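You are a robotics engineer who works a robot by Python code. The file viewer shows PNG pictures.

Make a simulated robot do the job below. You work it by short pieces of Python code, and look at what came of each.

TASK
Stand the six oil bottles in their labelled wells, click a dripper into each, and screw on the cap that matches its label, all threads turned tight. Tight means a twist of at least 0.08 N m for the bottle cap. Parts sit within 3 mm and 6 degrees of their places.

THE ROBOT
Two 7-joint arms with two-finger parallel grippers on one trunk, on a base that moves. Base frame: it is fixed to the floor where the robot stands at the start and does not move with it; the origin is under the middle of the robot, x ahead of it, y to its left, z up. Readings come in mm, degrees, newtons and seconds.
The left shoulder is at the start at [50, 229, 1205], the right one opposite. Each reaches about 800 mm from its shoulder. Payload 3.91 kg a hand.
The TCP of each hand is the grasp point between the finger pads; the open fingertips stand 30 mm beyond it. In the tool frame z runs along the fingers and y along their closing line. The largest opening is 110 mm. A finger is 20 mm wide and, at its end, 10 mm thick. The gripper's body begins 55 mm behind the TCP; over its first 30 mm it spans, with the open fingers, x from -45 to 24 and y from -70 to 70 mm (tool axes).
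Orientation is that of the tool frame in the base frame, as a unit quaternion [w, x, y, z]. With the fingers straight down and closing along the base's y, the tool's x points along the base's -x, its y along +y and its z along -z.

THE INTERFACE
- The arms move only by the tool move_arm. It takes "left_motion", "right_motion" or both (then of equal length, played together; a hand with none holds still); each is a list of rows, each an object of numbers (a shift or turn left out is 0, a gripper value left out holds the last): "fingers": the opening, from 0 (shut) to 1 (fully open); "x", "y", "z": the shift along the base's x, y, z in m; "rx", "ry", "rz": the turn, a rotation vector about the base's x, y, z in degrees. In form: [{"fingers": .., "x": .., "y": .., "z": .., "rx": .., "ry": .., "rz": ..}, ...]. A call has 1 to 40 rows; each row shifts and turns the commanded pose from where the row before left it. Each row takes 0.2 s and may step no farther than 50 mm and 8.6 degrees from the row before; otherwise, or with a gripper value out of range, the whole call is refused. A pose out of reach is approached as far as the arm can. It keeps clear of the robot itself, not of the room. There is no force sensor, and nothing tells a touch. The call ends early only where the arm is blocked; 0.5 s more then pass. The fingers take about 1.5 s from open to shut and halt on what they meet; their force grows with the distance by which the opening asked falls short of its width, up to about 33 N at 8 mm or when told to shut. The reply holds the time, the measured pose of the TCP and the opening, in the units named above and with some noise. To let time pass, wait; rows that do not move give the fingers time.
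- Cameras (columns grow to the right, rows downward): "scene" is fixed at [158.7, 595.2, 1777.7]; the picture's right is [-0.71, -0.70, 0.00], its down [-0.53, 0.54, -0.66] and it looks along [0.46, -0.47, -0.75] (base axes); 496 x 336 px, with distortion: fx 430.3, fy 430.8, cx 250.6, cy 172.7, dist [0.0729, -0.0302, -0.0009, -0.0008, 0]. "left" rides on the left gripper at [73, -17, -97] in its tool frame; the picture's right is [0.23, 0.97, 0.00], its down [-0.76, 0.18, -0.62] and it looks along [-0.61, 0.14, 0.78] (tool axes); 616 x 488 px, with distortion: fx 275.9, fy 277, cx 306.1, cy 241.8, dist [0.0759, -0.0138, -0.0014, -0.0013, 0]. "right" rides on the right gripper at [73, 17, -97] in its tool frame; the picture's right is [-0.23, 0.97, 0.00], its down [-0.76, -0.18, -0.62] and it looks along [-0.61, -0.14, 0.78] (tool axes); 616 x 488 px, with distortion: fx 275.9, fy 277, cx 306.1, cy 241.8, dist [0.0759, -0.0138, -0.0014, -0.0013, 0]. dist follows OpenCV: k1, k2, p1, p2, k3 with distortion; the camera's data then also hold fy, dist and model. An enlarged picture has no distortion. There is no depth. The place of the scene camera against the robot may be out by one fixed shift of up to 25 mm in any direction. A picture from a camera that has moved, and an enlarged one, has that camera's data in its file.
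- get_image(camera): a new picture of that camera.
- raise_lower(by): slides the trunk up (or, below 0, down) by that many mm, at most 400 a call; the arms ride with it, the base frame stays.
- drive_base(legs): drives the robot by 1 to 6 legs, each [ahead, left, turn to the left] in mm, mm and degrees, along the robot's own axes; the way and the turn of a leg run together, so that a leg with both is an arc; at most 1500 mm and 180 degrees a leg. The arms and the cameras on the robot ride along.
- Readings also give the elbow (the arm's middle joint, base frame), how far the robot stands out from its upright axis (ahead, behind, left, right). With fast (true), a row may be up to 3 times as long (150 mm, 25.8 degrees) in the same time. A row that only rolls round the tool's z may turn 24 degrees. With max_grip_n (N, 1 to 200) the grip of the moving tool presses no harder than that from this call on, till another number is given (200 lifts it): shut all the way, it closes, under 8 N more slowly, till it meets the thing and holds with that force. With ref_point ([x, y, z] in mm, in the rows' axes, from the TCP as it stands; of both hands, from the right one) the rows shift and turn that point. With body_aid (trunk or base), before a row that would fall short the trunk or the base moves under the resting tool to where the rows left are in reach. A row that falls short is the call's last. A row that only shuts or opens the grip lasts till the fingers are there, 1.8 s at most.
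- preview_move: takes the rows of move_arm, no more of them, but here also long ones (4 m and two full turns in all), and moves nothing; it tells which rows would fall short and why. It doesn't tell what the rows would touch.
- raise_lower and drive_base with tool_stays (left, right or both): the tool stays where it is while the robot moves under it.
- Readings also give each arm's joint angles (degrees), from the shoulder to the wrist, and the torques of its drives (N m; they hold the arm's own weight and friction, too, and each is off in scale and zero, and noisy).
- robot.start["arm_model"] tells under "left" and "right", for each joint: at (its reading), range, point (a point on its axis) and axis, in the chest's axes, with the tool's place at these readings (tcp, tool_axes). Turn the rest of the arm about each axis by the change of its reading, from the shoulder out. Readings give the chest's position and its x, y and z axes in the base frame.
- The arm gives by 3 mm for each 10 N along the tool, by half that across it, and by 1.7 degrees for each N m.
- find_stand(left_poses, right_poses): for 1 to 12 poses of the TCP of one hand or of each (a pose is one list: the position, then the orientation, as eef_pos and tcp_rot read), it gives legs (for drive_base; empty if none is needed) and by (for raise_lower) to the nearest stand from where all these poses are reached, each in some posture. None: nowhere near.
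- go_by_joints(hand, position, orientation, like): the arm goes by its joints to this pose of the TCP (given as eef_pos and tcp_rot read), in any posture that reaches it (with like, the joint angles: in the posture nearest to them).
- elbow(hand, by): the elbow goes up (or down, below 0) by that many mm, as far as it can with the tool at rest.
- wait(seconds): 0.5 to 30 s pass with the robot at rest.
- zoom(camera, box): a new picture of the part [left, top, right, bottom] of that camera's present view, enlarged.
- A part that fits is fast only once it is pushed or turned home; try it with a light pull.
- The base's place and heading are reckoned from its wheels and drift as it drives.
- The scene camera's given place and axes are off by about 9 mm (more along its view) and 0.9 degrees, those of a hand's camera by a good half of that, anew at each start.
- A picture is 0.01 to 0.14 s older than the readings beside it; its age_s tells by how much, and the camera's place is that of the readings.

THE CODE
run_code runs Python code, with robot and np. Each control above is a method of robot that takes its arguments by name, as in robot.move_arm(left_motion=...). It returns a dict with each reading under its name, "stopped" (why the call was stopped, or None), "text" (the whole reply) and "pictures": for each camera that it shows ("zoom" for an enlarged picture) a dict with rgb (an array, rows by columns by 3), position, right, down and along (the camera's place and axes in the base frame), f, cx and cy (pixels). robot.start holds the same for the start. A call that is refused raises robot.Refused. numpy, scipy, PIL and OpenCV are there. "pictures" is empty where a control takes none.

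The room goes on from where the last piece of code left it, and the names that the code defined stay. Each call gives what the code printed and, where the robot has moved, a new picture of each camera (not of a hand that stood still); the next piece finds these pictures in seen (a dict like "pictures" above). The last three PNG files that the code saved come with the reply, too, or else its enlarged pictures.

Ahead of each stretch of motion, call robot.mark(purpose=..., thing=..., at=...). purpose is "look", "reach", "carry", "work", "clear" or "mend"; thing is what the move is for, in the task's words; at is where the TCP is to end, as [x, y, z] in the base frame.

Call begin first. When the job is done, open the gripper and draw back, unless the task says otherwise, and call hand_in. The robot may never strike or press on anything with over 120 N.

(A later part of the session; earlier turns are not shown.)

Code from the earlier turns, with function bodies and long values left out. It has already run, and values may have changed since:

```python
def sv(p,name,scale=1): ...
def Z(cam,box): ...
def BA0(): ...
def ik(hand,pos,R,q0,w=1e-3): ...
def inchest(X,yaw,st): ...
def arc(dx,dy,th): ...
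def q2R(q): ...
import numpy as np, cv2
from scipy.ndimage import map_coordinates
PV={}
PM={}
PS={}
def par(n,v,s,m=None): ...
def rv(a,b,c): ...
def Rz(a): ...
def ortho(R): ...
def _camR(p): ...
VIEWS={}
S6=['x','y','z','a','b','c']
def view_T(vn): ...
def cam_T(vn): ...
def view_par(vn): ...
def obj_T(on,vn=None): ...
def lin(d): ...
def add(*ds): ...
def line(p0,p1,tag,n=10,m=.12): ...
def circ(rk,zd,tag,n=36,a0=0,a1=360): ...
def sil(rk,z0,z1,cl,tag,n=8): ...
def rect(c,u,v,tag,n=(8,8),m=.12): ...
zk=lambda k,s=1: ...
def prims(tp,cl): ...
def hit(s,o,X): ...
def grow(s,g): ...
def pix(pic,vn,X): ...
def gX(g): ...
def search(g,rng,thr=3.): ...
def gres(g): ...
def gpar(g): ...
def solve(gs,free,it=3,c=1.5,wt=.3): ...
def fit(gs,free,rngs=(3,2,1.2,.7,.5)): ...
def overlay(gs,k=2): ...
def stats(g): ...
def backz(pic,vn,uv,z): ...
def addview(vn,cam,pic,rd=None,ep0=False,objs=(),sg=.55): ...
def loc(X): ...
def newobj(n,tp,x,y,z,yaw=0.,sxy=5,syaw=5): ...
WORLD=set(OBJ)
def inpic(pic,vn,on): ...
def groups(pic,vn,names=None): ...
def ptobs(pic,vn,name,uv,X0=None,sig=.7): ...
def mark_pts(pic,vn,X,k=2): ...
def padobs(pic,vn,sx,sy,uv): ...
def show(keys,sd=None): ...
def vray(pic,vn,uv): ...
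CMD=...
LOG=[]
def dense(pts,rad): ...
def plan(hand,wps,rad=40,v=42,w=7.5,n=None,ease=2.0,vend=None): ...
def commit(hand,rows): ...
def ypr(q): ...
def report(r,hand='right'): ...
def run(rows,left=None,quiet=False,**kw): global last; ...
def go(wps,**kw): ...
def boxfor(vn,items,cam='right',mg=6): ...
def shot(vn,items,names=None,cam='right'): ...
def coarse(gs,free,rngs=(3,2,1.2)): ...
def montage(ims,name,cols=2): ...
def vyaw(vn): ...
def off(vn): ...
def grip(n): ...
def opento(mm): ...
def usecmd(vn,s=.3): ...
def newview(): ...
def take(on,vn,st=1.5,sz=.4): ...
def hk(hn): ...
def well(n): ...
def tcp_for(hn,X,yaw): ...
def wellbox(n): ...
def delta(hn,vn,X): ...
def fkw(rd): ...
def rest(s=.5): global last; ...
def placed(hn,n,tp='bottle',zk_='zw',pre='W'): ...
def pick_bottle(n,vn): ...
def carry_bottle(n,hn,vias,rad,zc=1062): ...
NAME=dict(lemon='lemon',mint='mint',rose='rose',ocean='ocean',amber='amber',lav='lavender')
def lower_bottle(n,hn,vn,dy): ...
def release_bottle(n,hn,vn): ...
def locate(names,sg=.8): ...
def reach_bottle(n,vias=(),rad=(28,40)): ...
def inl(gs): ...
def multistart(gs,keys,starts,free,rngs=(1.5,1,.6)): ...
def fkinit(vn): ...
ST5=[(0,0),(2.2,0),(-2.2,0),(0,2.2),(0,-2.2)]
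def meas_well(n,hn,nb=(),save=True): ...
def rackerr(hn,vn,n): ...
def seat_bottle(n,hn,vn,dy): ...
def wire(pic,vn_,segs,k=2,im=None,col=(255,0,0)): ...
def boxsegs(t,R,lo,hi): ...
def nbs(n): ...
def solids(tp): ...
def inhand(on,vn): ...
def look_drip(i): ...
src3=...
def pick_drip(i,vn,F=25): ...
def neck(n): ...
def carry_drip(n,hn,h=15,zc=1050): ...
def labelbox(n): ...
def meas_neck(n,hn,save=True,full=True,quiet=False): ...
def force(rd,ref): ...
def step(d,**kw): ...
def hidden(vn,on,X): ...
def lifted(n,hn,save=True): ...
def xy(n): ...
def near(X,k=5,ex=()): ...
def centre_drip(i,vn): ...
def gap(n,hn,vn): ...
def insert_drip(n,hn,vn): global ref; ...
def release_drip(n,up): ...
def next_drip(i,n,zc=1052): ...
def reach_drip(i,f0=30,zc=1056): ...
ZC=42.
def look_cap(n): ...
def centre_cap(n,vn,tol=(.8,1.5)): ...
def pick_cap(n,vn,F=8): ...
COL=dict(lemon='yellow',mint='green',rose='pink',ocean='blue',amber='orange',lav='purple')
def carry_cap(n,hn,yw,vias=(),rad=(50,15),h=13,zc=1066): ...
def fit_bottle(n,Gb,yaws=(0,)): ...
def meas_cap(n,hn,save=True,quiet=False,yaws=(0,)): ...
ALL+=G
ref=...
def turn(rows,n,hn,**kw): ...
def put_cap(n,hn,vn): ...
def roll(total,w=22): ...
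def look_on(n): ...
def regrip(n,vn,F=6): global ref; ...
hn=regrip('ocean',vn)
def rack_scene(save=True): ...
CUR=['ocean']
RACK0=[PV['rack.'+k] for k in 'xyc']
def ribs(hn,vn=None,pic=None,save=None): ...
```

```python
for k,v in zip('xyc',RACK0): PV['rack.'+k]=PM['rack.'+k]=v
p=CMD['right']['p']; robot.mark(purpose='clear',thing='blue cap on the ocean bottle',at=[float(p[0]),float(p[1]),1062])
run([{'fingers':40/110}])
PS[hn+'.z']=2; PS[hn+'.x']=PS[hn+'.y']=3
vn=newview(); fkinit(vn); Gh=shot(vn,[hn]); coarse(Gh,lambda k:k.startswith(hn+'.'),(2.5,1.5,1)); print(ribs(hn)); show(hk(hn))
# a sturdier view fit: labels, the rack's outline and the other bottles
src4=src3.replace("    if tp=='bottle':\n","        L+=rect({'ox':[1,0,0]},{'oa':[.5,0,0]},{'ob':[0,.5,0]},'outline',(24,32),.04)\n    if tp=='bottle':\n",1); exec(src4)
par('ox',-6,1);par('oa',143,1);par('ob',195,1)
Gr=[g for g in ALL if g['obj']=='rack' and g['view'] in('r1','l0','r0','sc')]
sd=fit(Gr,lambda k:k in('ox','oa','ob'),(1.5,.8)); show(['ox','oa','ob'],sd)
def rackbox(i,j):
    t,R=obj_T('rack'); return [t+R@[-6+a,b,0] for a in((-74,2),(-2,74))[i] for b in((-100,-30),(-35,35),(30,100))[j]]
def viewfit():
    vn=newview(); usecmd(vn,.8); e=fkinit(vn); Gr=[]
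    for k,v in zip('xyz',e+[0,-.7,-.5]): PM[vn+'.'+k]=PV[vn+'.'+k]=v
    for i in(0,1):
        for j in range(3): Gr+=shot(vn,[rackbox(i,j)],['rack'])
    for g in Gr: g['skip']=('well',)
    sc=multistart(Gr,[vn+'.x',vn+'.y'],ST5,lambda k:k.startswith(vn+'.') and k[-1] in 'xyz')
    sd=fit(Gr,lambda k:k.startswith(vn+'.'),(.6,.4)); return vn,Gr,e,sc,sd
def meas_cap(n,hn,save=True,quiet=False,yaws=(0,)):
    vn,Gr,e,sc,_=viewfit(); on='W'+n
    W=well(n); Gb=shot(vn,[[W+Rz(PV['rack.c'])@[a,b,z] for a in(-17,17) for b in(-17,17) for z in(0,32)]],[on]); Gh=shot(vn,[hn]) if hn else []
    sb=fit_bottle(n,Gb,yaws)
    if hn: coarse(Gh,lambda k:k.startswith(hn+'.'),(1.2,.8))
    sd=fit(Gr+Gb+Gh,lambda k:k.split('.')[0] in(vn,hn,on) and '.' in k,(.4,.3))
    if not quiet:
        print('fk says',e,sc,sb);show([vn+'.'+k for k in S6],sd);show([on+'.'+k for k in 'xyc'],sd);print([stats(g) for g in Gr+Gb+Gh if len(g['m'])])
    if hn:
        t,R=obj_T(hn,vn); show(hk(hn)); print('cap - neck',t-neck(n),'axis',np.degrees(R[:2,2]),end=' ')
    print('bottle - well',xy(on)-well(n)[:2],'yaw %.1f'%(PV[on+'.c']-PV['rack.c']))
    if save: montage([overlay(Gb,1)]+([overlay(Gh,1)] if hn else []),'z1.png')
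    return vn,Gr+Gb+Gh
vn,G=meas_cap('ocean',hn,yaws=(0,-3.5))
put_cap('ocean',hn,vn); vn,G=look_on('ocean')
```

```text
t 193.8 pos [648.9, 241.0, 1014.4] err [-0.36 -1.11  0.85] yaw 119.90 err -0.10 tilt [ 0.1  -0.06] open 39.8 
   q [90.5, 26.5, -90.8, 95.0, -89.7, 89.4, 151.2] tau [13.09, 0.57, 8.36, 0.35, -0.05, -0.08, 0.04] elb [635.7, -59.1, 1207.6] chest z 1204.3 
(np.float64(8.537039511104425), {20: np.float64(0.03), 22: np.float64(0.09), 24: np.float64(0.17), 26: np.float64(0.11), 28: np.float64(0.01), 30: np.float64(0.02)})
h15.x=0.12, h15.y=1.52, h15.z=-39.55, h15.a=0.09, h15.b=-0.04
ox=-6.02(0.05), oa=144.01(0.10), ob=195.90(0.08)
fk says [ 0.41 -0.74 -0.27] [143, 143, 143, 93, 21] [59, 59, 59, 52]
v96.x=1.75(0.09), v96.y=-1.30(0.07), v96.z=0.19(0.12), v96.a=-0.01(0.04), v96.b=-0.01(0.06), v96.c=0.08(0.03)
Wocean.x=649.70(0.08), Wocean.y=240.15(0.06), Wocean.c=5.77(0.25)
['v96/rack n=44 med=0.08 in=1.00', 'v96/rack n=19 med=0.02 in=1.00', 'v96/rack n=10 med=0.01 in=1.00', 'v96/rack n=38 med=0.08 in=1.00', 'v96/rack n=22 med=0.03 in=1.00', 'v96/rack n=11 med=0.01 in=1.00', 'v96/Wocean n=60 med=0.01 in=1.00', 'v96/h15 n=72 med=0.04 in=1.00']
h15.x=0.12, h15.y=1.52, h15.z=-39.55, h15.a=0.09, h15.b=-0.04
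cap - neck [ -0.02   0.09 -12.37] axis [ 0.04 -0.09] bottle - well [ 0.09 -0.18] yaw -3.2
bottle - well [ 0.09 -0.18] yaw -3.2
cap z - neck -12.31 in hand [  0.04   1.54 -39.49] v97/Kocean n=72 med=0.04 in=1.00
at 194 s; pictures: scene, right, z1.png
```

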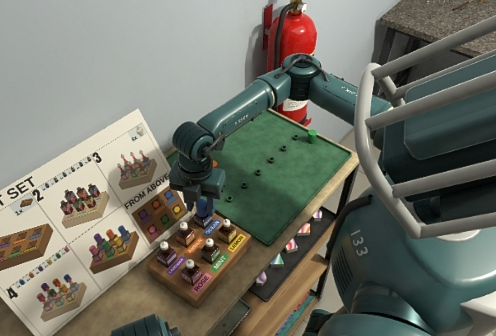

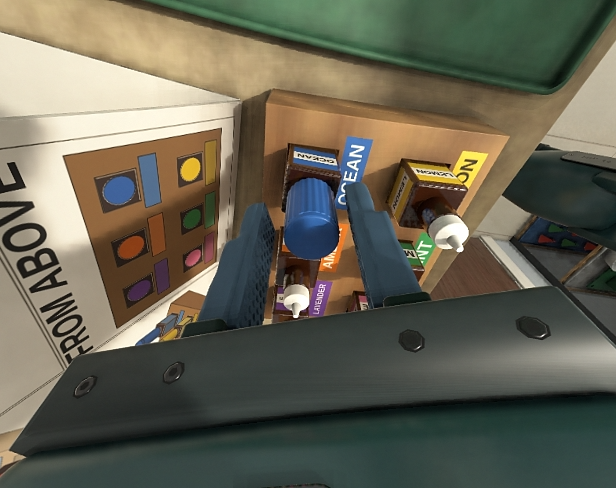

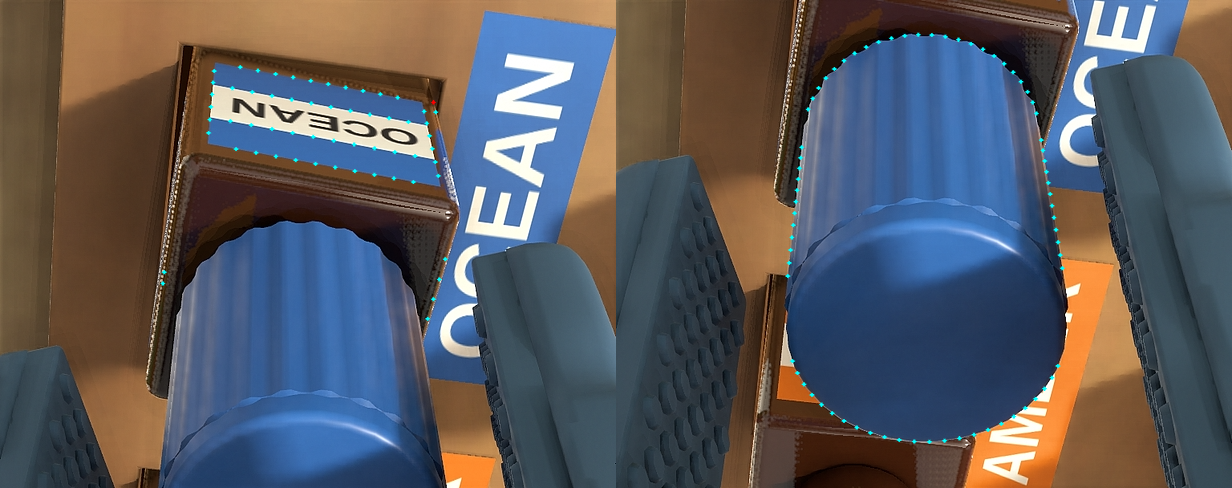

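```python
BIAS=np.array([0,2.])
def reach_cap(n,yw,vias=(),rad=(12,60),zc=1062,bias=BIAS,f=44):
    b=xy('C'+n)+bias;c=CMD['right'];p=c['p']
    robot.mark(purpose='reach',thing='%s cap for the %s bottle'%(COL[n],NAME[n]),at=[float(b[0]),float(b[1]),float(PV['zm']+ZC)])
    wps=[(p[0],p[1],zc,c['yaw']+12,c['f'])]+[(x,y,z,a,f) for x,y,z,a in vias]+[(*b,1030,yw-3,f),(*b,PV['zm']+ZC,yw,f)]
    rows,Q=plan('right',wps,rad=rad,v=36,w=8.4,ease=2.5); print(len(rows),'rows;',robot.preview_move(right_motion=rows)['text'])
    run(rows); return look_cap(n)
vn,G=reach_cap('amber',-70)
```

```text
24 rows; every row is in reach
t 199.1 pos [779.2, 95.7, 941.5] err [-0.14 -1.46  1.71] yaw -70.30 err -0.30 tilt [-0.03  0.16] open 43.2 
   q [81.9, 44.3, -90.9, 82.4, -94.8, 82.7, -48.5] tau [12.76, 1.03, 8.25, 0.7, -0.09, -0.12, 0.02] elb [618.4, -155.0, 1172.7] chest z 1204.5 
fk says [-0.14 -0.62  1.43] [138, 137, 137, 132, 47]
v98.x=0.66(0.04), v98.y=-1.35(0.06), v98.z=1.20(0.10), v98.a=-0.01(0.06), v98.b=-0.00(0.06), v98.c=0.02(0.05)
['v98/Camber n=72 med=0.06 in=1.00', 'v98/Crose n=72 med=0.06 in=0.97', 'v98/Clemon n=0 med=0.00 in=0.00']
in hand [  0.4   -0.76 -43.2 ]
at 199 s; pictures: scene, right, z1.png
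```

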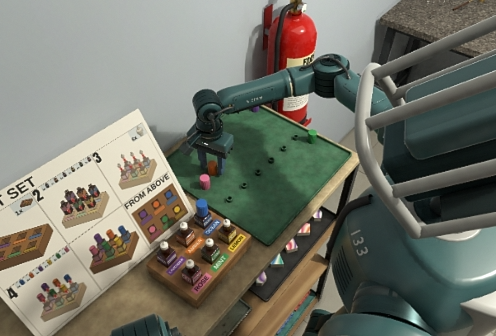

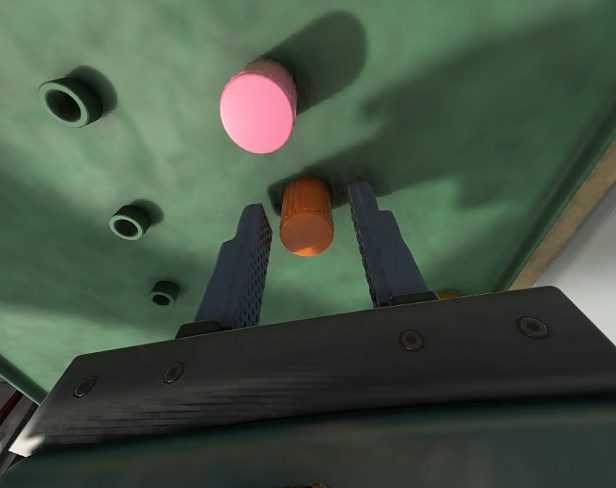

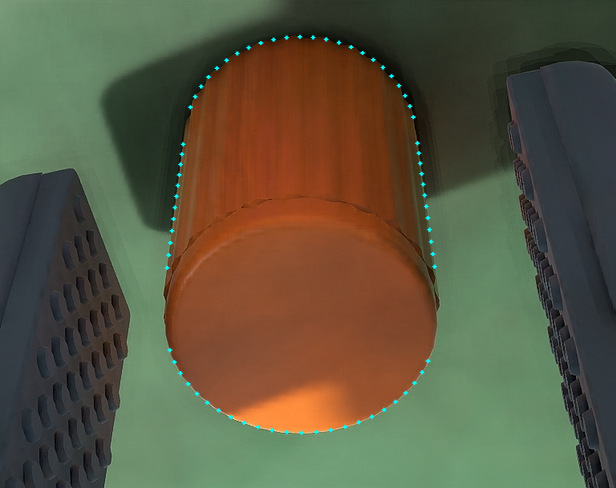

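```python
def carry_cap(n,hn,yw,vias=(),rad=(50,15),h=13,zc=1066,y1=25,bias=np.array([0,1.3,0])):
    T=tcp_for(hn,np.r_[well(n)[:2],neck(n)[2]+h],yw)+bias; c=CMD['right'];p=c['p']
    robot.mark(purpose='carry',thing='%s cap for the %s bottle'%(COL[n],NAME[n]),at=[float(T[0]),float(T[1]),float(T[2]-21)])
    rows,Q=plan('right',[(p[0],p[1],zc,c['yaw']+y1,0)]+[(x,y,zc+2,a,0) for x,y,a in vias]+[(T[0],T[1],zc+2,yw-2,0),(*T,yw,0)],rad=rad,v=36,w=8.4,ease=2.5)
    print(len(rows),'rows;',robot.preview_move(right_motion=rows)['text']); return run(rows)
vn=centre_cap('amber',vn); hn=pick_cap('amber',vn,10)
carry_cap('amber',hn,70)
vn,G=meas_cap('amber',hn)
```

```text
t 200.6 pos [779.2, 95.5, 941.3] err [-0.14 -1.66  1.51] yaw -69.96 err 0.04 tilt [-0.16 -0.03] open 24.9 
   q [81.8, 44.4, -90.9, 82.4, -94.9, 82.7, -48.9] tau [13.02, 0.7, 8.24, 0.57, 0.0, -0.05, -0.01] elb [617.9, -155.6, 1168.6] chest z 1204.5 
20 rows; every row is in reach
t 205.0 pos [639.7, 301.7, 1041.1] err [ 0.07 -0.9  -1.66] yaw 70.05 err 0.05 tilt [-0.  0.] open 24.9 
   q [90.8, 15.1, -86.1, 84.2, -89.6, 94.1, -158.3] tau [13.42, 0.55, 8.33, 0.31, -0.08, -0.14, 0.04] elb [630.8, 1.1, 1211.1] chest z 1204.5 
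fk says [ 0.14 -0.26 -0.9 ] [415, 415, 415, 277, 190] [108, 89, 74, 70]
v99.x=0.85(0.09), v99.y=-1.25(0.09), v99.z=-0.81(0.07), v99.a=-0.02(0.04), v99.b=0.01(0.05), v99.c=0.03(0.02)
Wamber.x=640.24(0.04), Wamber.y=301.13(0.05), Wamber.c=8.69(0.15)
['v99/rack n=79 med=0.01 in=1.00', 'v99/rack n=76 med=0.02 in=1.00', 'v99/rack n=86 med=0.02 in=1.00', 'v99/rack n=51 med=0.02 in=1.00', 'v99/rack n=77 med=0.01 in=1.00', 'v99/rack n=47 med=0.02 in=1.00', 'v99/Wamber n=114 med=0.01 in=0.96', 'v99/h16 n=39 med=0.05 in=1.00']
h16.x=0.37, h16.y=-0.21, h16.z=-43.19, h16.a=0.18, h16.b=-0.02
cap - neck [ 0.51  0.54 12.21] axis [ 0.24 -0.14] bottle - well [ 0.28 -0.47] yaw -0.3
at 205 s; pictures: scene, right, z1.png
```

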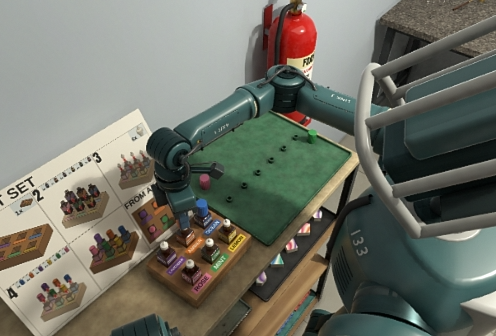

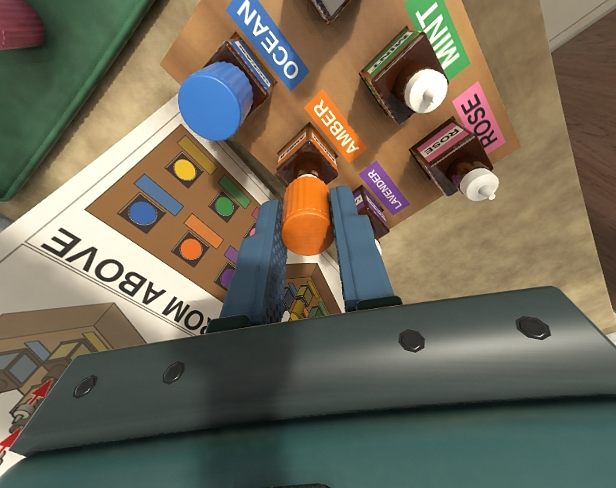

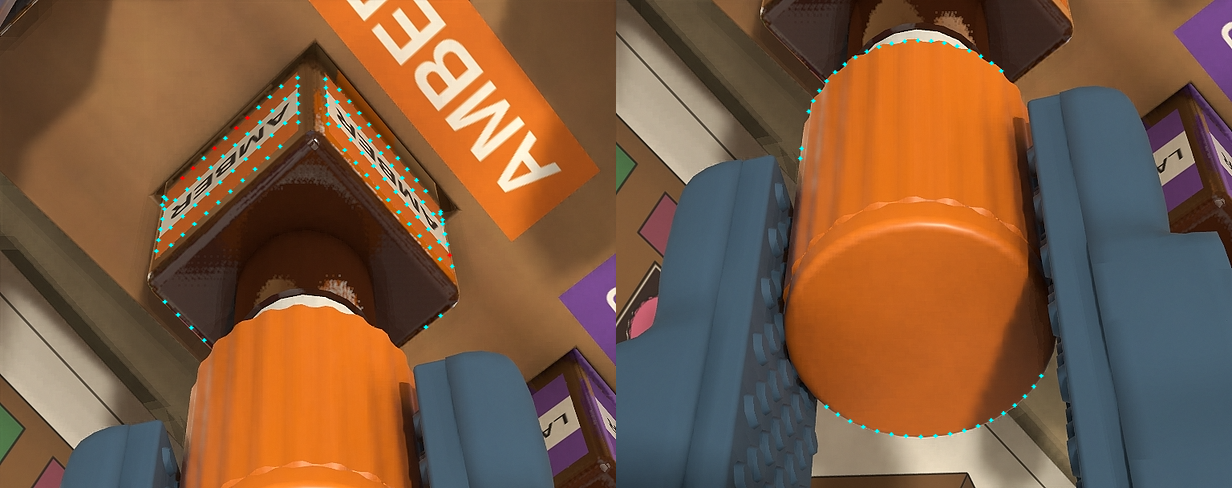

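```python
def set_cap(n,hn,vn):
    global ref
    for i in range(2):
        e=obj_T(hn,vn)[0]-neck(n)
        if np.linalg.norm(e[:2])<1.9: break
        step([-e[0]*.85,-e[1]*.85,min(0,10-e[2])],quiet=True); vn,G=meas_cap(n,hn,quiet=True)
    e=obj_T(hn,vn)[0]-neck(n); assert np.linalg.norm(e[:2])<1.9
    ref=last; d1=min(0,9.5-e[2]); dz=-2.5-e[2]-d1
    run([dict(x=-e[0]*.8/1e3,y=-e[1]*.8/1e3,z=d1/1e3)]+[dict(z=dz/3e3)]*3,quiet=True); F=force(last,ref); print('F',F)
    vn,G=meas_cap(n,hn,quiet=True); t=obj_T(hn,vn)[0]; e=t-neck(n); assert F[2]<3 and e[2]<-1
    c=(well(n)-t)[:2]*.7; dz=-11-e[2]
    run([dict(x=c[0]/1e3,y=c[1]/1e3,z=dz*.4/1e3),dict(z=dz*.35/1e3),dict(z=dz*.25/1e3)],quiet=True); F=force(last,ref); print('F',F)
    vn,G=meas_cap(n,hn,quiet=True); e=obj_T(hn,vn)[0]-neck(n); assert -8.9<e[2]<-7.2 and F[2]>2
    return vn
def stroke1(n,hn):
    p=CMD['right']['p']; robot.mark(purpose='work',thing='%s cap on the %s bottle'%(COL[n],NAME[n]),at=[float(p[0]),float(p[1]),float(p[2]-2)])
    S=min(320,163-last['right_joint angles'][6]); ph0=ribs(hn)[0]
    vn,G=turn(roll(-S,20),n,hn); print('ribs %.1f -> %.1f'%(ph0,ribs(hn)[0])); return vn,S
vn=set_cap('amber',hn,vn)
vn,S1=stroke1('amber',hn)
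```

```text
F [-0.1  -0.01  0.69]
h16.x=0.37, h16.y=-0.20, h16.z=-43.19, h16.a=0.18, h16.b=-0.08
cap - neck [-0.2   0.12 -1.72] axis [ 0.28 -0.23] bottle - well [ 0.3  -0.47] yaw -0.3
F [-0.41 -0.89  6.94]
h16.x=0.32, h16.y=-0.21, h16.z=-43.19, h16.a=0.15, h16.b=0.02
cap - neck [ 0.15  0.24 -8.23] axis [ 0.11 -0.16] bottle - well [ 0.15 -0.47] yaw -0.3
yaw -250 q7 162.0 tau7 -0.03 F [-0.4   1.53  1.23] yaw err 0.11
h16.x=0.70, h16.y=-0.27, h16.z=-43.19, h16.a=0.08, h16.b=0.01
cap - neck [  0.08   0.08 -10.93] axis [-0.02  0.05] bottle - well [ 0.18 -0.3 ] yaw -2.9
ribs 5.3 -> 5.1
at 211 s; pictures: scene, right, z1.png
```

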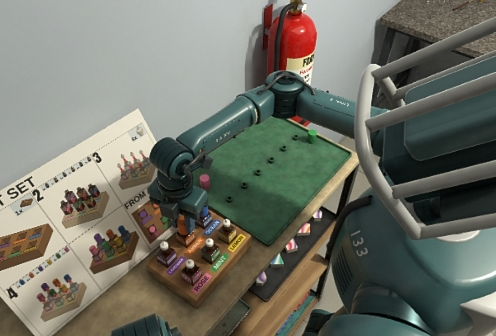

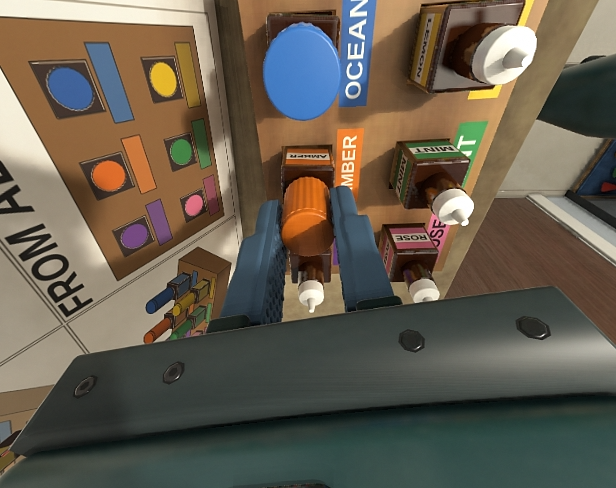

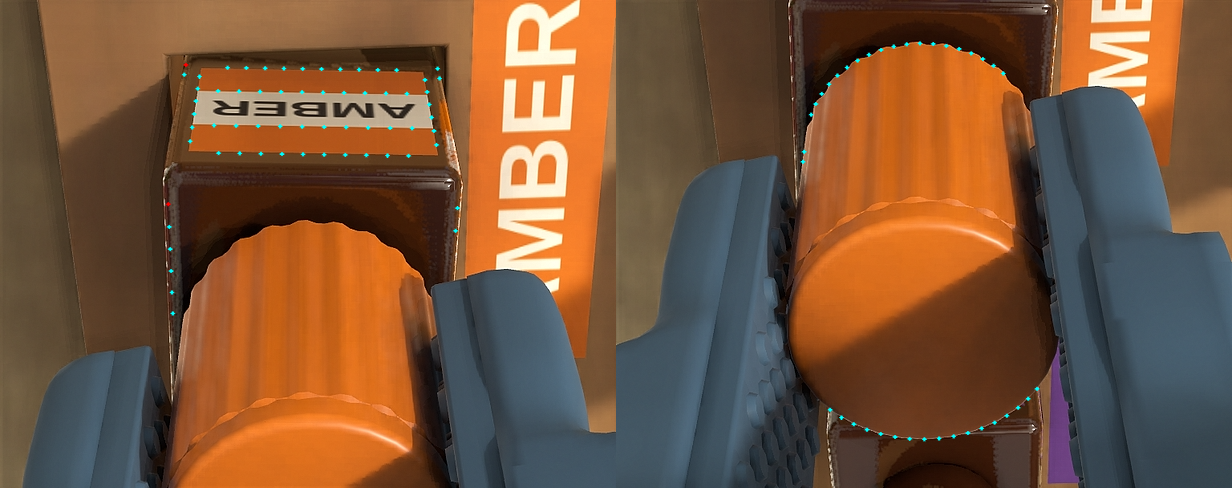

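```python
def stroke2(n,hn,vn,S1,F=16):
    put_cap(n,hn,vn); need=550-S1; U=need+42
    run([{'fingers':35/110}]+roll(U),quiet=True)
    vn,G=look_on(n); e=inhand('K'+n,vn)-[0,-.2,0]
    if np.linalg.norm(e[:2])>1.3:
        step(Rz(CMD['right']['yaw'])@[e[0]*.8,e[1]*.8,0],quiet=True); vn,G=look_on(n)
    hn=regrip(n,vn,F); ph=ribs(hn)[0]; print('open',last['right_opening'],'ribs %.1f'%ph)
    a=need-8-32; N=int(np.ceil(a/20))
    run([dict(z=-.002,rz=-8)]+[dict(rz=-a/N)]*N+[dict(rz=-14),dict(rz=-10),dict(rz=-8)],quiet=True)
    ph2=ribs(hn)[0]; print('q7',last['right_joint angles'][6],'tau',last['right_joint torques'],'slip mod 15: %.1f'%((ph2-ph)%15)); ph=ph2
    ok=0
    while last['right_joint angles'][6]<160 and not ok:
        run([dict(rz=-5),dict(rz=-5)],quiet=True); ph2=ribs(hn,save='z2.png')[0]; s=(ph2-ph+2)%15-2; ph=ph2; t7=last['right_joint torques'][6]
        print('q7',last['right_joint angles'][6],'tau',last['right_joint torques'],'slip %.1f of 10'%s)
        ok=s>6 and t7>=.13
    return hn,ok
hn,ok=stroke2('amber',hn,vn,S1); print(ok)
```

```text
bottle - well [0.13 0.12] yaw -3.0
cap z - neck -10.47 in hand [  0.38   0.05 -42.85] v105/Kamber n=72 med=0.03 in=0.99
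open 24.4 ribs 3.3
q7 119.8 tau [13.98, 0.42, 7.49, 0.18, -0.14, 0.48, 0.18] slip mod 15: 11.0
q7 129.8 tau [14.73, -0.08, 9.69, 0.11, -0.1, -0.11, 0.08] slip 7.9 of 10
q7 139.6 tau [15.29, -0.42, 10.09, -0.03, -0.07, -0.56, 0.15] slip -1.3 of 10
q7 149.2 tau [14.21, 0.09, 8.9, -0.11, -0.18, -0.32, 0.09] slip 4.0 of 10
q7 159.3 tau [14.46, -0.69, 8.84, -0.02, -0.05, -0.89, 0.13] slip 9.9 of 10
True
at 222 s; pictures: scene, z1.png, z2.png
```

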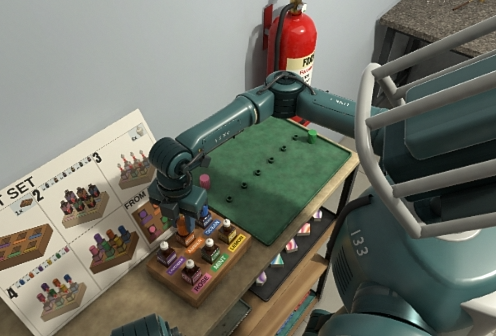

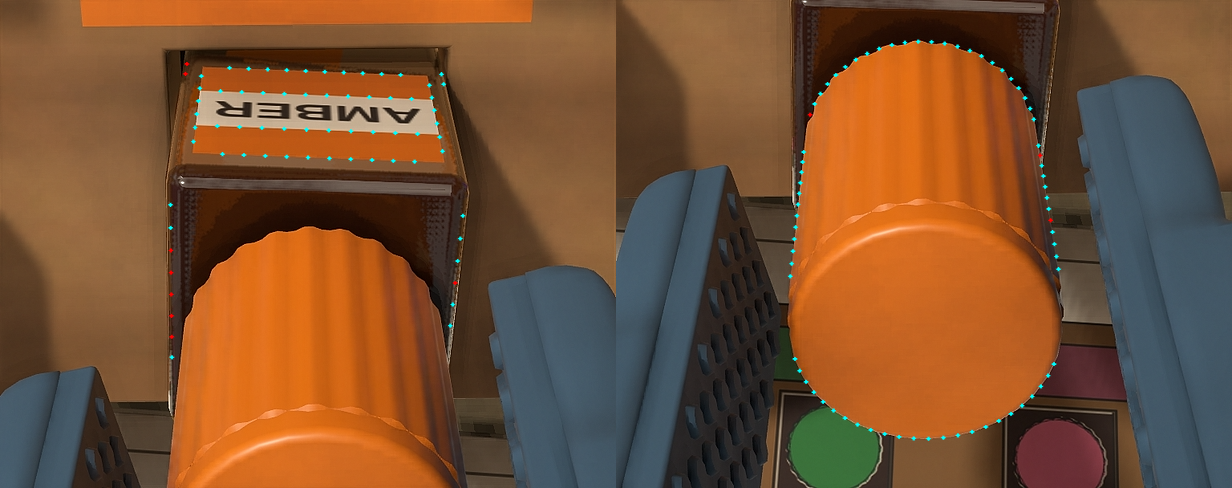

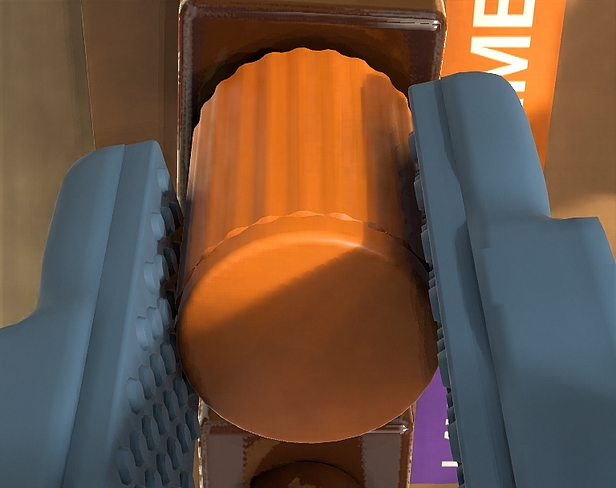

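```python
def finish_cap(n,hn):
    p=CMD['right']['p']; robot.mark(purpose='clear',thing='%s cap on the %s bottle'%(COL[n],NAME[n]),at=[float(p[0]),float(p[1]),1062])
    ph=ribs(hn)[0]
    run([{'fingers':38/110}],quiet=True); print('tau7 open',last['right_joint torques'][6])
    CUR[0]=n; old=rack_scene()
    if np.abs(np.array([PV['rack.'+k] for k in 'xyc'])-old).max()<.25:
        for k,v in zip('xyc',old): PV['rack.'+k]=v
    for k in 'xyc': PM['rack.'+k]=PV['rack.'+k]
    PS[hn+'.z']=2; PS[hn+'.x']=PS[hn+'.y']=3
    vn=newview(); fkinit(vn); Gh=shot(vn,[hn]); coarse(Gh,lambda k:k.startswith(hn+'.'),(2.5,1.5,1)); print('ribs %.1f -> %.1f'%(ph,ribs(hn)[0]))
    vn,G=meas_cap(n,hn,quiet=True,yaws=(0,-3.5)); put_cap(n,hn,vn); return look_on(n)
vn,G=finish_cap('amber',hn)
```

```text
tau7 open 0.01
[237, 233, 41, 35, 32, 26, 21] sc/rack n=267 med=0.11 in=0.91 rack moved by [-0.   -0.05  0.04]
ribs 4.7 -> 5.9
h17.x=2.16, h17.y=0.58, h17.z=-42.90, h17.a=0.13, h17.b=0.05
cap - neck [  0.03   0.16 -12.46] axis [0.   0.18] bottle - well [ 0.01 -0.22] yaw -2.7
bottle - well [ 0.01 -0.22] yaw -2.7
cap z - neck -12.22 in hand [  2.02   0.61 -42.68] v116/Kamber n=72 med=0.05 in=0.99
at 223 s; pictures: scene, right, z2.png, z1.png
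```

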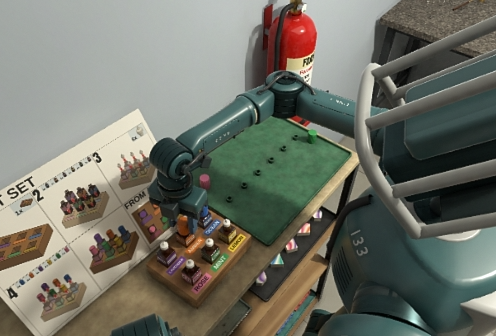

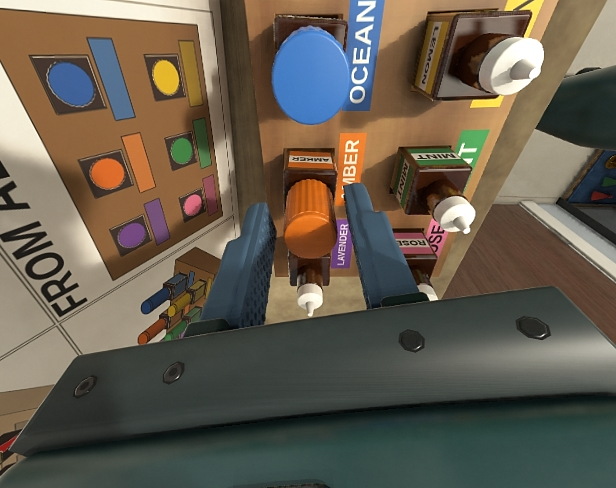

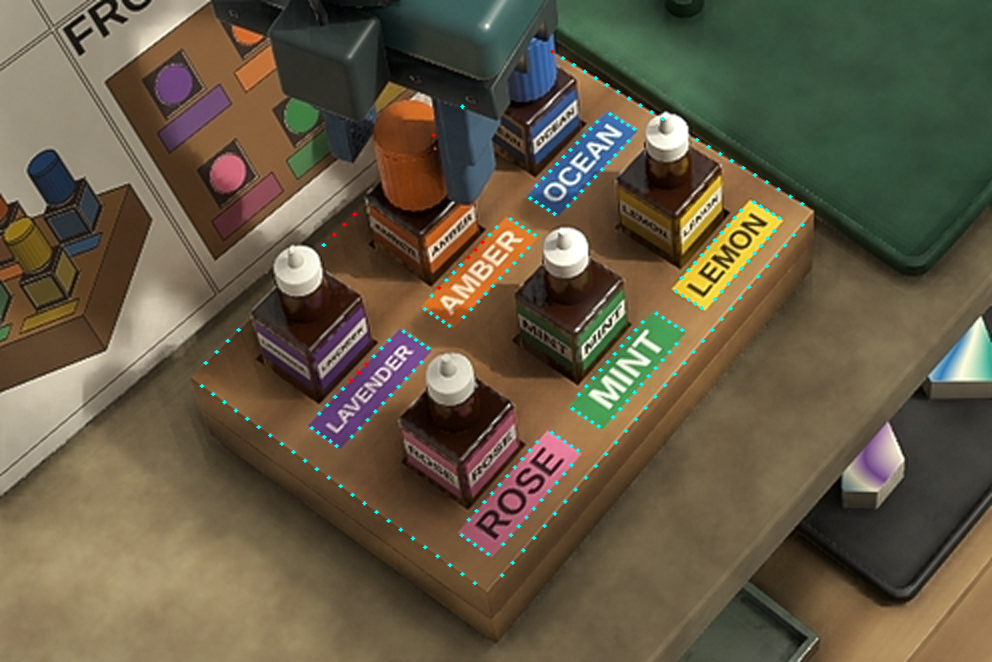

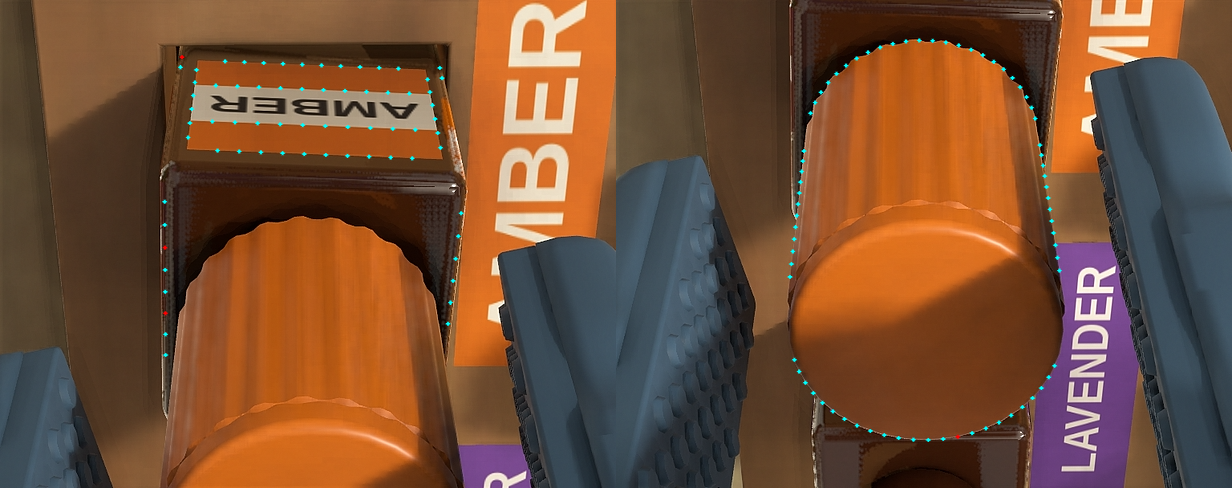

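```python
vn,G=reach_cap('rose',-40,bias=np.array([-.4,1.3]))
```

```text
29 rows; every row is in reach
t 229.8 pos [757.7, 143.9, 937.5] err [ 1.46 -0.88 -2.29] yaw -39.77 err 0.23 tilt [-0.03  0.25] open 43.2 
   q [79.4, 38.2, -87.7, 82.6, -97.5, 84.7, -73.0] tau [13.4, 0.47, 8.13, 0.59, 0.0, -0.08, -0.01] elb [625.4, -121.5, 1157.5] chest z 1204.4 
fk says [ 1.9  -0.21 -2.19] [71, 71, 71, 71, 21]
v117.x=2.33(0.09), v117.y=-0.74(0.12), v117.z=-1.68(0.19), v117.a=0.00(0.07), v117.b=0.00(0.07), v117.c=0.00(0.07)
['v117/Crose n=72 med=0.03 in=0.99', 'v117/Clemon n=0 med=0.00 in=0.00']
in hand [ -1.02  -1.6  -40.33]
at 230 s; pictures: scene, right, z1.png
```

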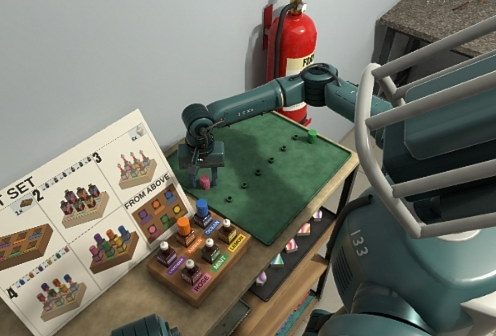

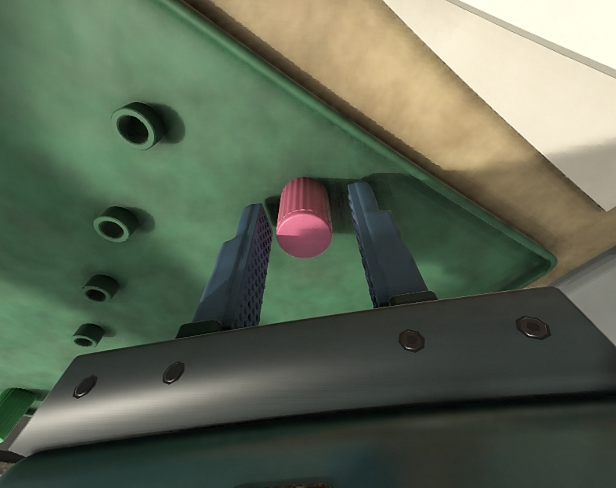

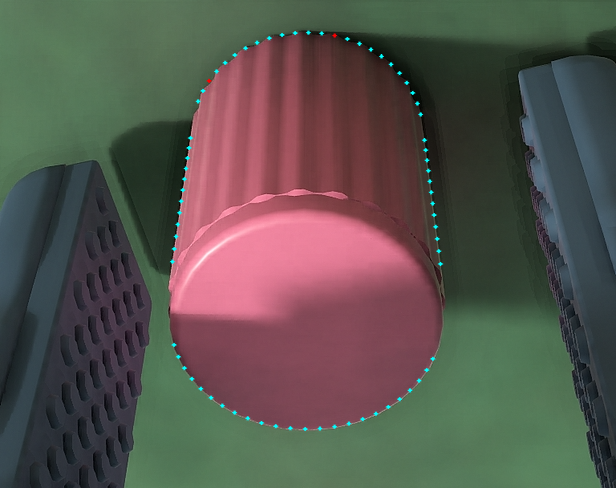

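```python
hn=pick_cap('rose',vn,10)
carry_cap('rose',hn,83,bias=np.array([-.5,1.2,0]))
vn,G=meas_cap('rose',hn)
```

```text
t 231.4 pos [757.7, 143.8, 937.4] err [ 1.46 -0.98 -2.39] yaw -39.77 err 0.23 tilt [-0.03  0.25] open 24.7 
   q [79.4, 38.2, -87.7, 82.6, -97.5, 84.7, -73.0] tau [13.48, 0.6, 8.34, 0.73, 0.0, -0.05, 0.0] elb [625.4, -121.5, 1157.5] chest z 1204.4 
18 rows; every row is in reach
t 235.5 pos [558.2, 351.4, 1039.1] err [-0.39 -2.52 -0.79] yaw 82.94 err -0.06 tilt [-0.09 -0.08] open 24.6 
   q [90.0, 4.3, -85.3, 86.0, -90.4, 94.7, -158.5] tau [12.61, 0.07, 8.3, 0.32, -0.03, -0.09, 0.04] elb [614.7, 57.4, 1205.2] chest z 1202.9 
fk says [-0.5  -0.93 -1.1 ] [373, 373, 373, 279, 194] [60, 58, 55, 54]
v118.x=-0.01(0.09), v118.y=-1.69(0.11), v118.z=-0.87(0.09), v118.a=-0.02(0.05), v118.b=-0.00(0.05), v118.c=0.01(0.02)
Wrose.x=558.27(0.09), Wrose.y=351.94(0.05), Wrose.c=8.97(0.25)
['v118/rack n=82 med=0.02 in=1.00', 'v118/rack n=80 med=0.02 in=1.00', 'v118/rack n=77 med=0.02 in=1.00', 'v118/rack n=30 med=0.01 in=1.00', 'v118/rack n=71 med=0.01 in=1.00', 'v118/rack n=33 med=0.02 in=1.00', 'v118/Wrose n=60 med=0.01 in=1.00', 'v118/h18 n=37 med=0.03 in=1.00']
h18.x=-1.04, h18.y=-0.17, h18.z=-40.31, h18.a=0.27, h18.b=0.09
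cap - neck [ 0.4  -0.78 12.14] axis [0.22 0.07] bottle - well [-0.89  0.26] yaw 0.0
at 235 s; pictures: scene, right, z1.png
```

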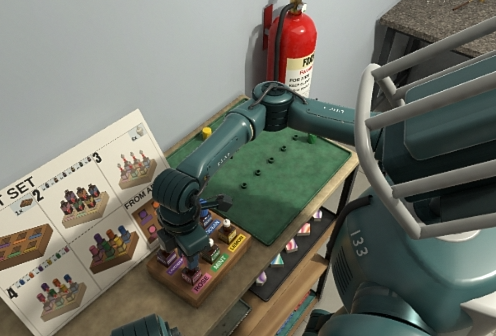

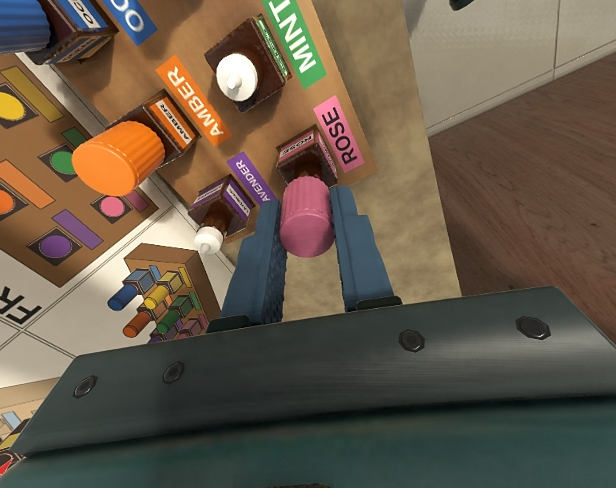

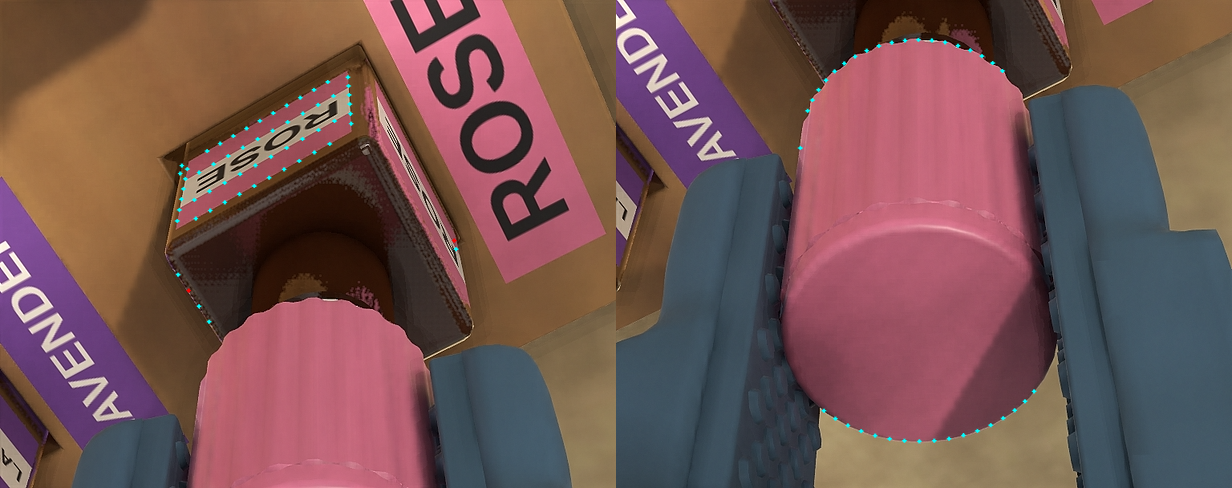

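```python
def set_cap(n,hn,vn):
    global ref
    for i in range(2):
        e=obj_T(hn,vn)[0]-neck(n)
        if np.linalg.norm(e[:2])<1.9: break
        step([-e[0]*.85,-e[1]*.85,min(0,10-e[2])],quiet=True); vn,G=meas_cap(n,hn,quiet=True)
    e=obj_T(hn,vn)[0]-neck(n); assert np.linalg.norm(e[:2])<1.9
    ref=last; d1=min(0,9.5-e[2]); dz=-2.5-e[2]-d1
    run([dict(x=-e[0]*.8/1e3,y=-e[1]*.8/1e3,z=d1/1e3)]+[dict(z=dz/3e3)]*3,quiet=True); F=force(last,ref); print('F',F)
    vn,G=meas_cap(n,hn,quiet=True); t=obj_T(hn,vn)[0]; e=t-neck(n); assert F[2]<3 and e[2]<-1
    c=(well(n)-(t+view_T(vn)[0])/2)[:2]*.7; dz=-11-e[2]
    run([dict(x=c[0]/1e3,y=c[1]/1e3,z=dz*.4/1e3),dict(z=dz*.35/1e3),dict(z=dz*.25/1e3)],quiet=True); F=force(last,ref); print('F',F)
    vn,G=meas_cap(n,hn,quiet=True); e=obj_T(hn,vn)[0]-neck(n); assert -8.9<e[2]<-7.2 and F[2]>2
    return vn
vn=set_cap('rose',hn,vn)
vn,S1=stroke1('rose',hn)
```

```text
F [-0.36 -0.73  7.4 ]
h18.x=-1.00, h18.y=-0.20, h18.z=-40.32, h18.a=0.19, h18.b=-0.01
cap - neck [ 0.97 -0.41  0.54] axis [ 0.09 -0.21] bottle - well [-0.98  0.33] yaw 0.0
Traceback (most recent call last):
  File "code86", line 16, in <module>
    vn=set_cap('rose',hn,vn)
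  File "code86", line 11, in set_cap
    vn,G=meas_cap(n,hn,quiet=True); t=obj_T(hn,vn)[0]; e=t-neck(n); assert F[2]<3 and e[2]<-1
                                                                           ^^^^^^^^^^^^^^^^^^
AssertionError
at 237 s; pictures: scene, right, z1.png
```

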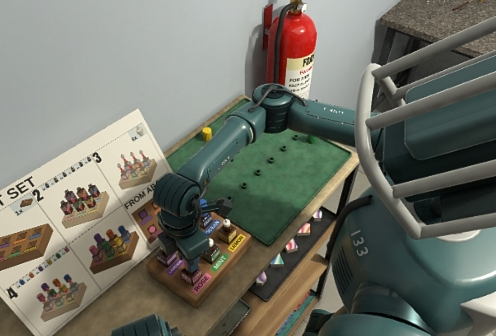

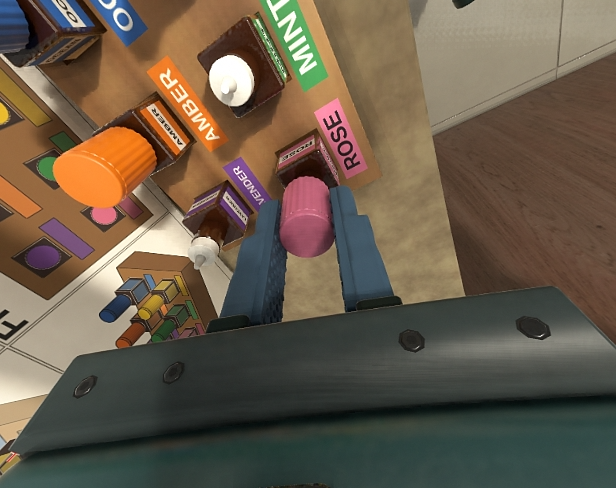

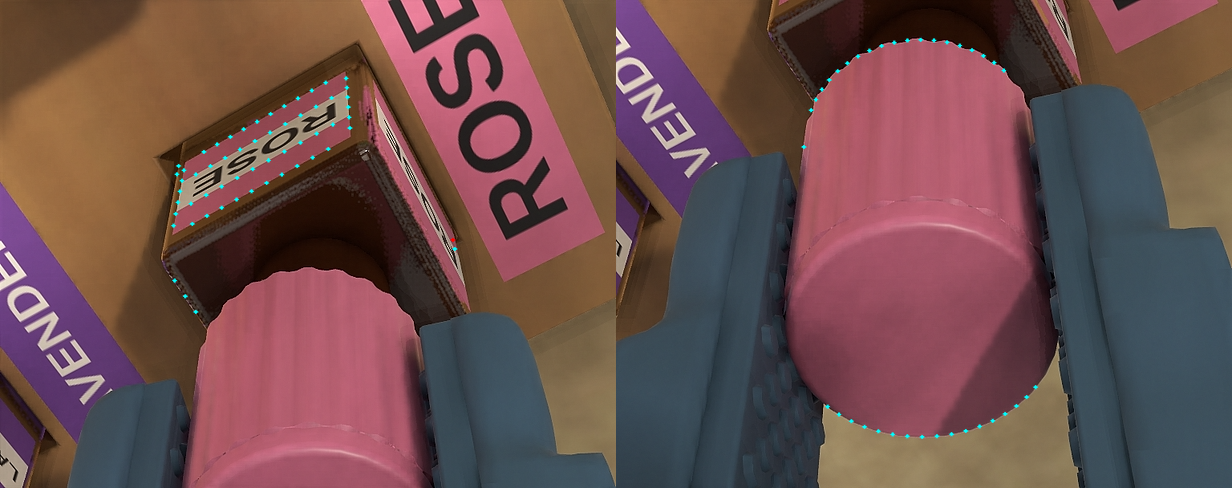

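```python
p=CMD['right']['p']; robot.mark(purpose='mend',thing='pink cap for the rose bottle',at=[float(p[0]-1),float(p[1]),float(p[2]-8)])
run([dict(z=.0035),dict(x=-.0009,y=.0004)],quiet=True); print('F',force(last,ref))
vn,G=meas_cap('rose',hn,quiet=True)
```

```text
F [ 0.04  0.19 -0.17]
h18.x=-1.01, h18.y=-0.20, h18.z=-40.32, h18.a=0.19, h18.b=-0.01
cap - neck [ 1.   -0.44  0.67] axis [ 0.2  -0.07] bottle - well [-0.88  0.31] yaw -0.0
at 237 s; pictures: scene, z1.png
```

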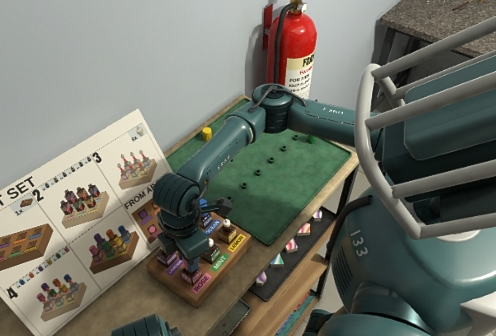

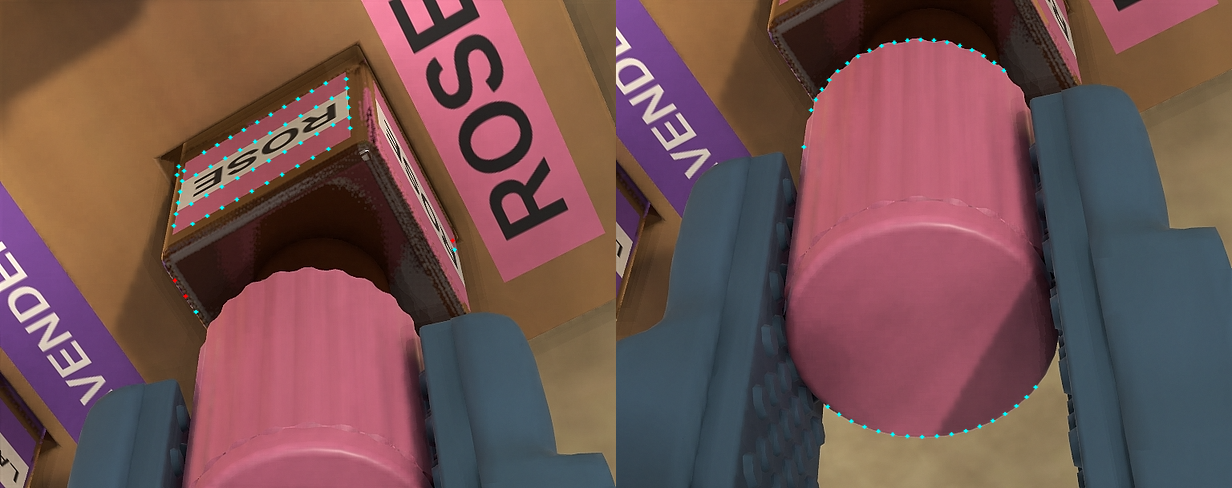

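```python
run([dict(z=.0015,x=-.0006,y=.0003)],quiet=True); print('F',force(last,ref))
vn,G=meas_cap('rose',hn,quiet=True)
```

```text
F [ 0.09  0.7  -1.67]
h18.x=-1.01, h18.y=-0.19, h18.z=-40.32, h18.a=0.22, h18.b=0.00
cap - neck [-0.18  0.44  1.7 ] axis [ 0.19 -0.09] bottle - well [-0.88  0.26] yaw 0.0
at 238 s; pictures: scene, z1.png
```

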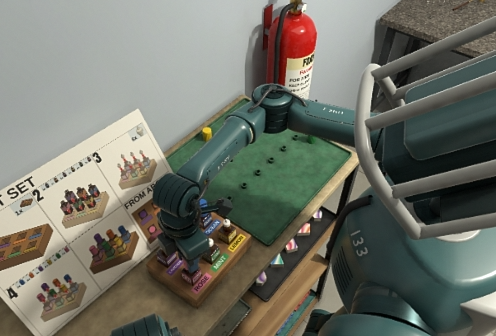

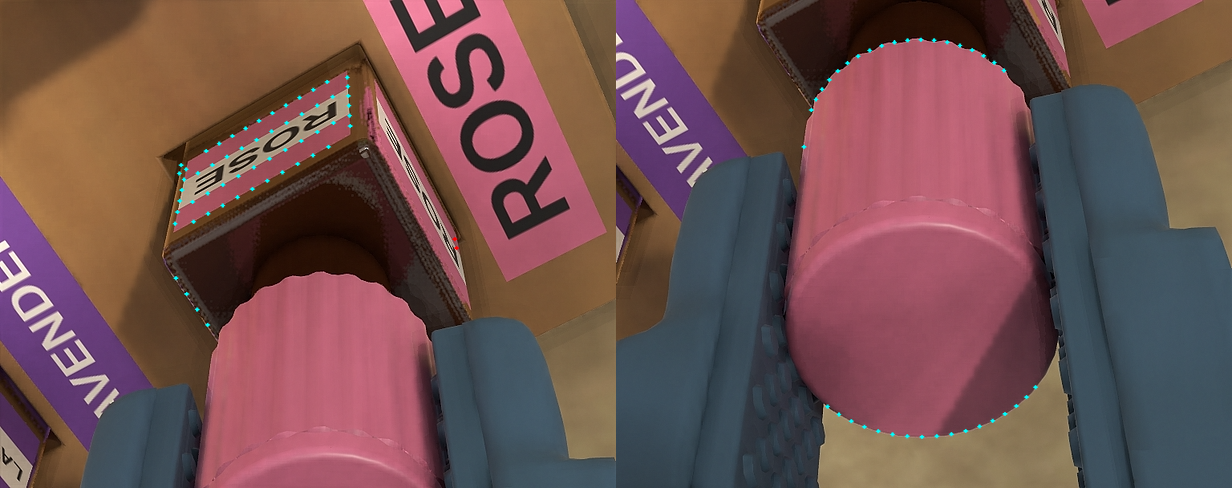

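```python
def onto_thread(n,hn,vn):
    global ref
    for i in range(3):
        e=obj_T(hn,vn)[0]-neck(n)
        if np.linalg.norm(e[:2])<.62: break
        step([-e[0]*.8,-e[1]*.8,min(0,1.6-e[2])],quiet=True); vn,G=meas_cap(n,hn,quiet=True)
    e=obj_T(hn,vn)[0]-neck(n); dz=-2.2-e[2]
    run([dict(x=-e[0]*.4/1e3,y=-e[1]*.4/1e3,z=dz/2e3),dict(z=dz/2e3)],quiet=True); F=force(last,ref); print('F',F)
    vn,G=meas_cap(n,hn,quiet=True); t=obj_T(hn,vn)[0]; e=t-neck(n); assert F[2]<3 and e[2]<-.3
    c=(well(n)-(t+view_T(vn)[0])/2)[:2]*.7; dz=-11-e[2]
    run([dict(z=dz*.4/1e3),dict(x=c[0]/1e3,y=c[1]/1e3,z=dz*.35/1e3),dict(z=dz*.25/1e3)],quiet=True); F=force(last,ref); print('F',F)
    vn,G=meas_cap(n,hn,quiet=True); e=obj_T(hn,vn)[0]-neck(n); assert -8.9<e[2]<-7.2 and F[2]>2
    return vn
def set_cap(n,hn,vn):
    global ref
    for i in range(2):
        e=obj_T(hn,vn)[0]-neck(n)
        if np.linalg.norm(e[:2])<1.9: break
        step([-e[0]*.85,-e[1]*.85,min(0,10-e[2])],quiet=True); vn,G=meas_cap(n,hn,quiet=True)
    e=obj_T(hn,vn)[0]-neck(n); assert np.linalg.norm(e[:2])<1.9
    ref=last; d1=min(0,9.5-e[2]); dz=2.6-e[2]-d1
    run([dict(x=-e[0]*.8/1e3,y=-e[1]*.8/1e3,z=d1/1e3)]+[dict(z=dz/2e3)]*2,quiet=True); F=force(last,ref); print('F',F)
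    vn,G=meas_cap(n,hn,quiet=True); assert F[2]<3
    return onto_thread(n,hn,vn)
p=CMD['right']['p']; robot.mark(purpose='carry',thing='pink cap for the rose bottle',at=[float(p[0]),float(p[1]),float(p[2]-10)])
vn=onto_thread('rose',hn,vn)
vn,S1=stroke1('rose',hn)
```

```text
F [-0.49 -0.79  7.34]
h18.x=-0.99, h18.y=-0.21, h18.z=-40.32, h18.a=0.16, h18.b=-0.03
cap - neck [-0.96  0.16  0.49] axis [-0.   -0.24] bottle - well [-0.75  0.43] yaw -0.0
Traceback (most recent call last):
  File "code89", line 27, in <module>
    vn=onto_thread('rose',hn,vn)
  File "code89", line 10, in onto_thread
    vn,G=meas_cap(n,hn,quiet=True); t=obj_T(hn,vn)[0]; e=t-neck(n); assert F[2]<3 and e[2]<-.3
                                                                           ^^^^^^^^^^^^^^^^^^^
AssertionError
at 238 s; pictures: scene, z1.png
```

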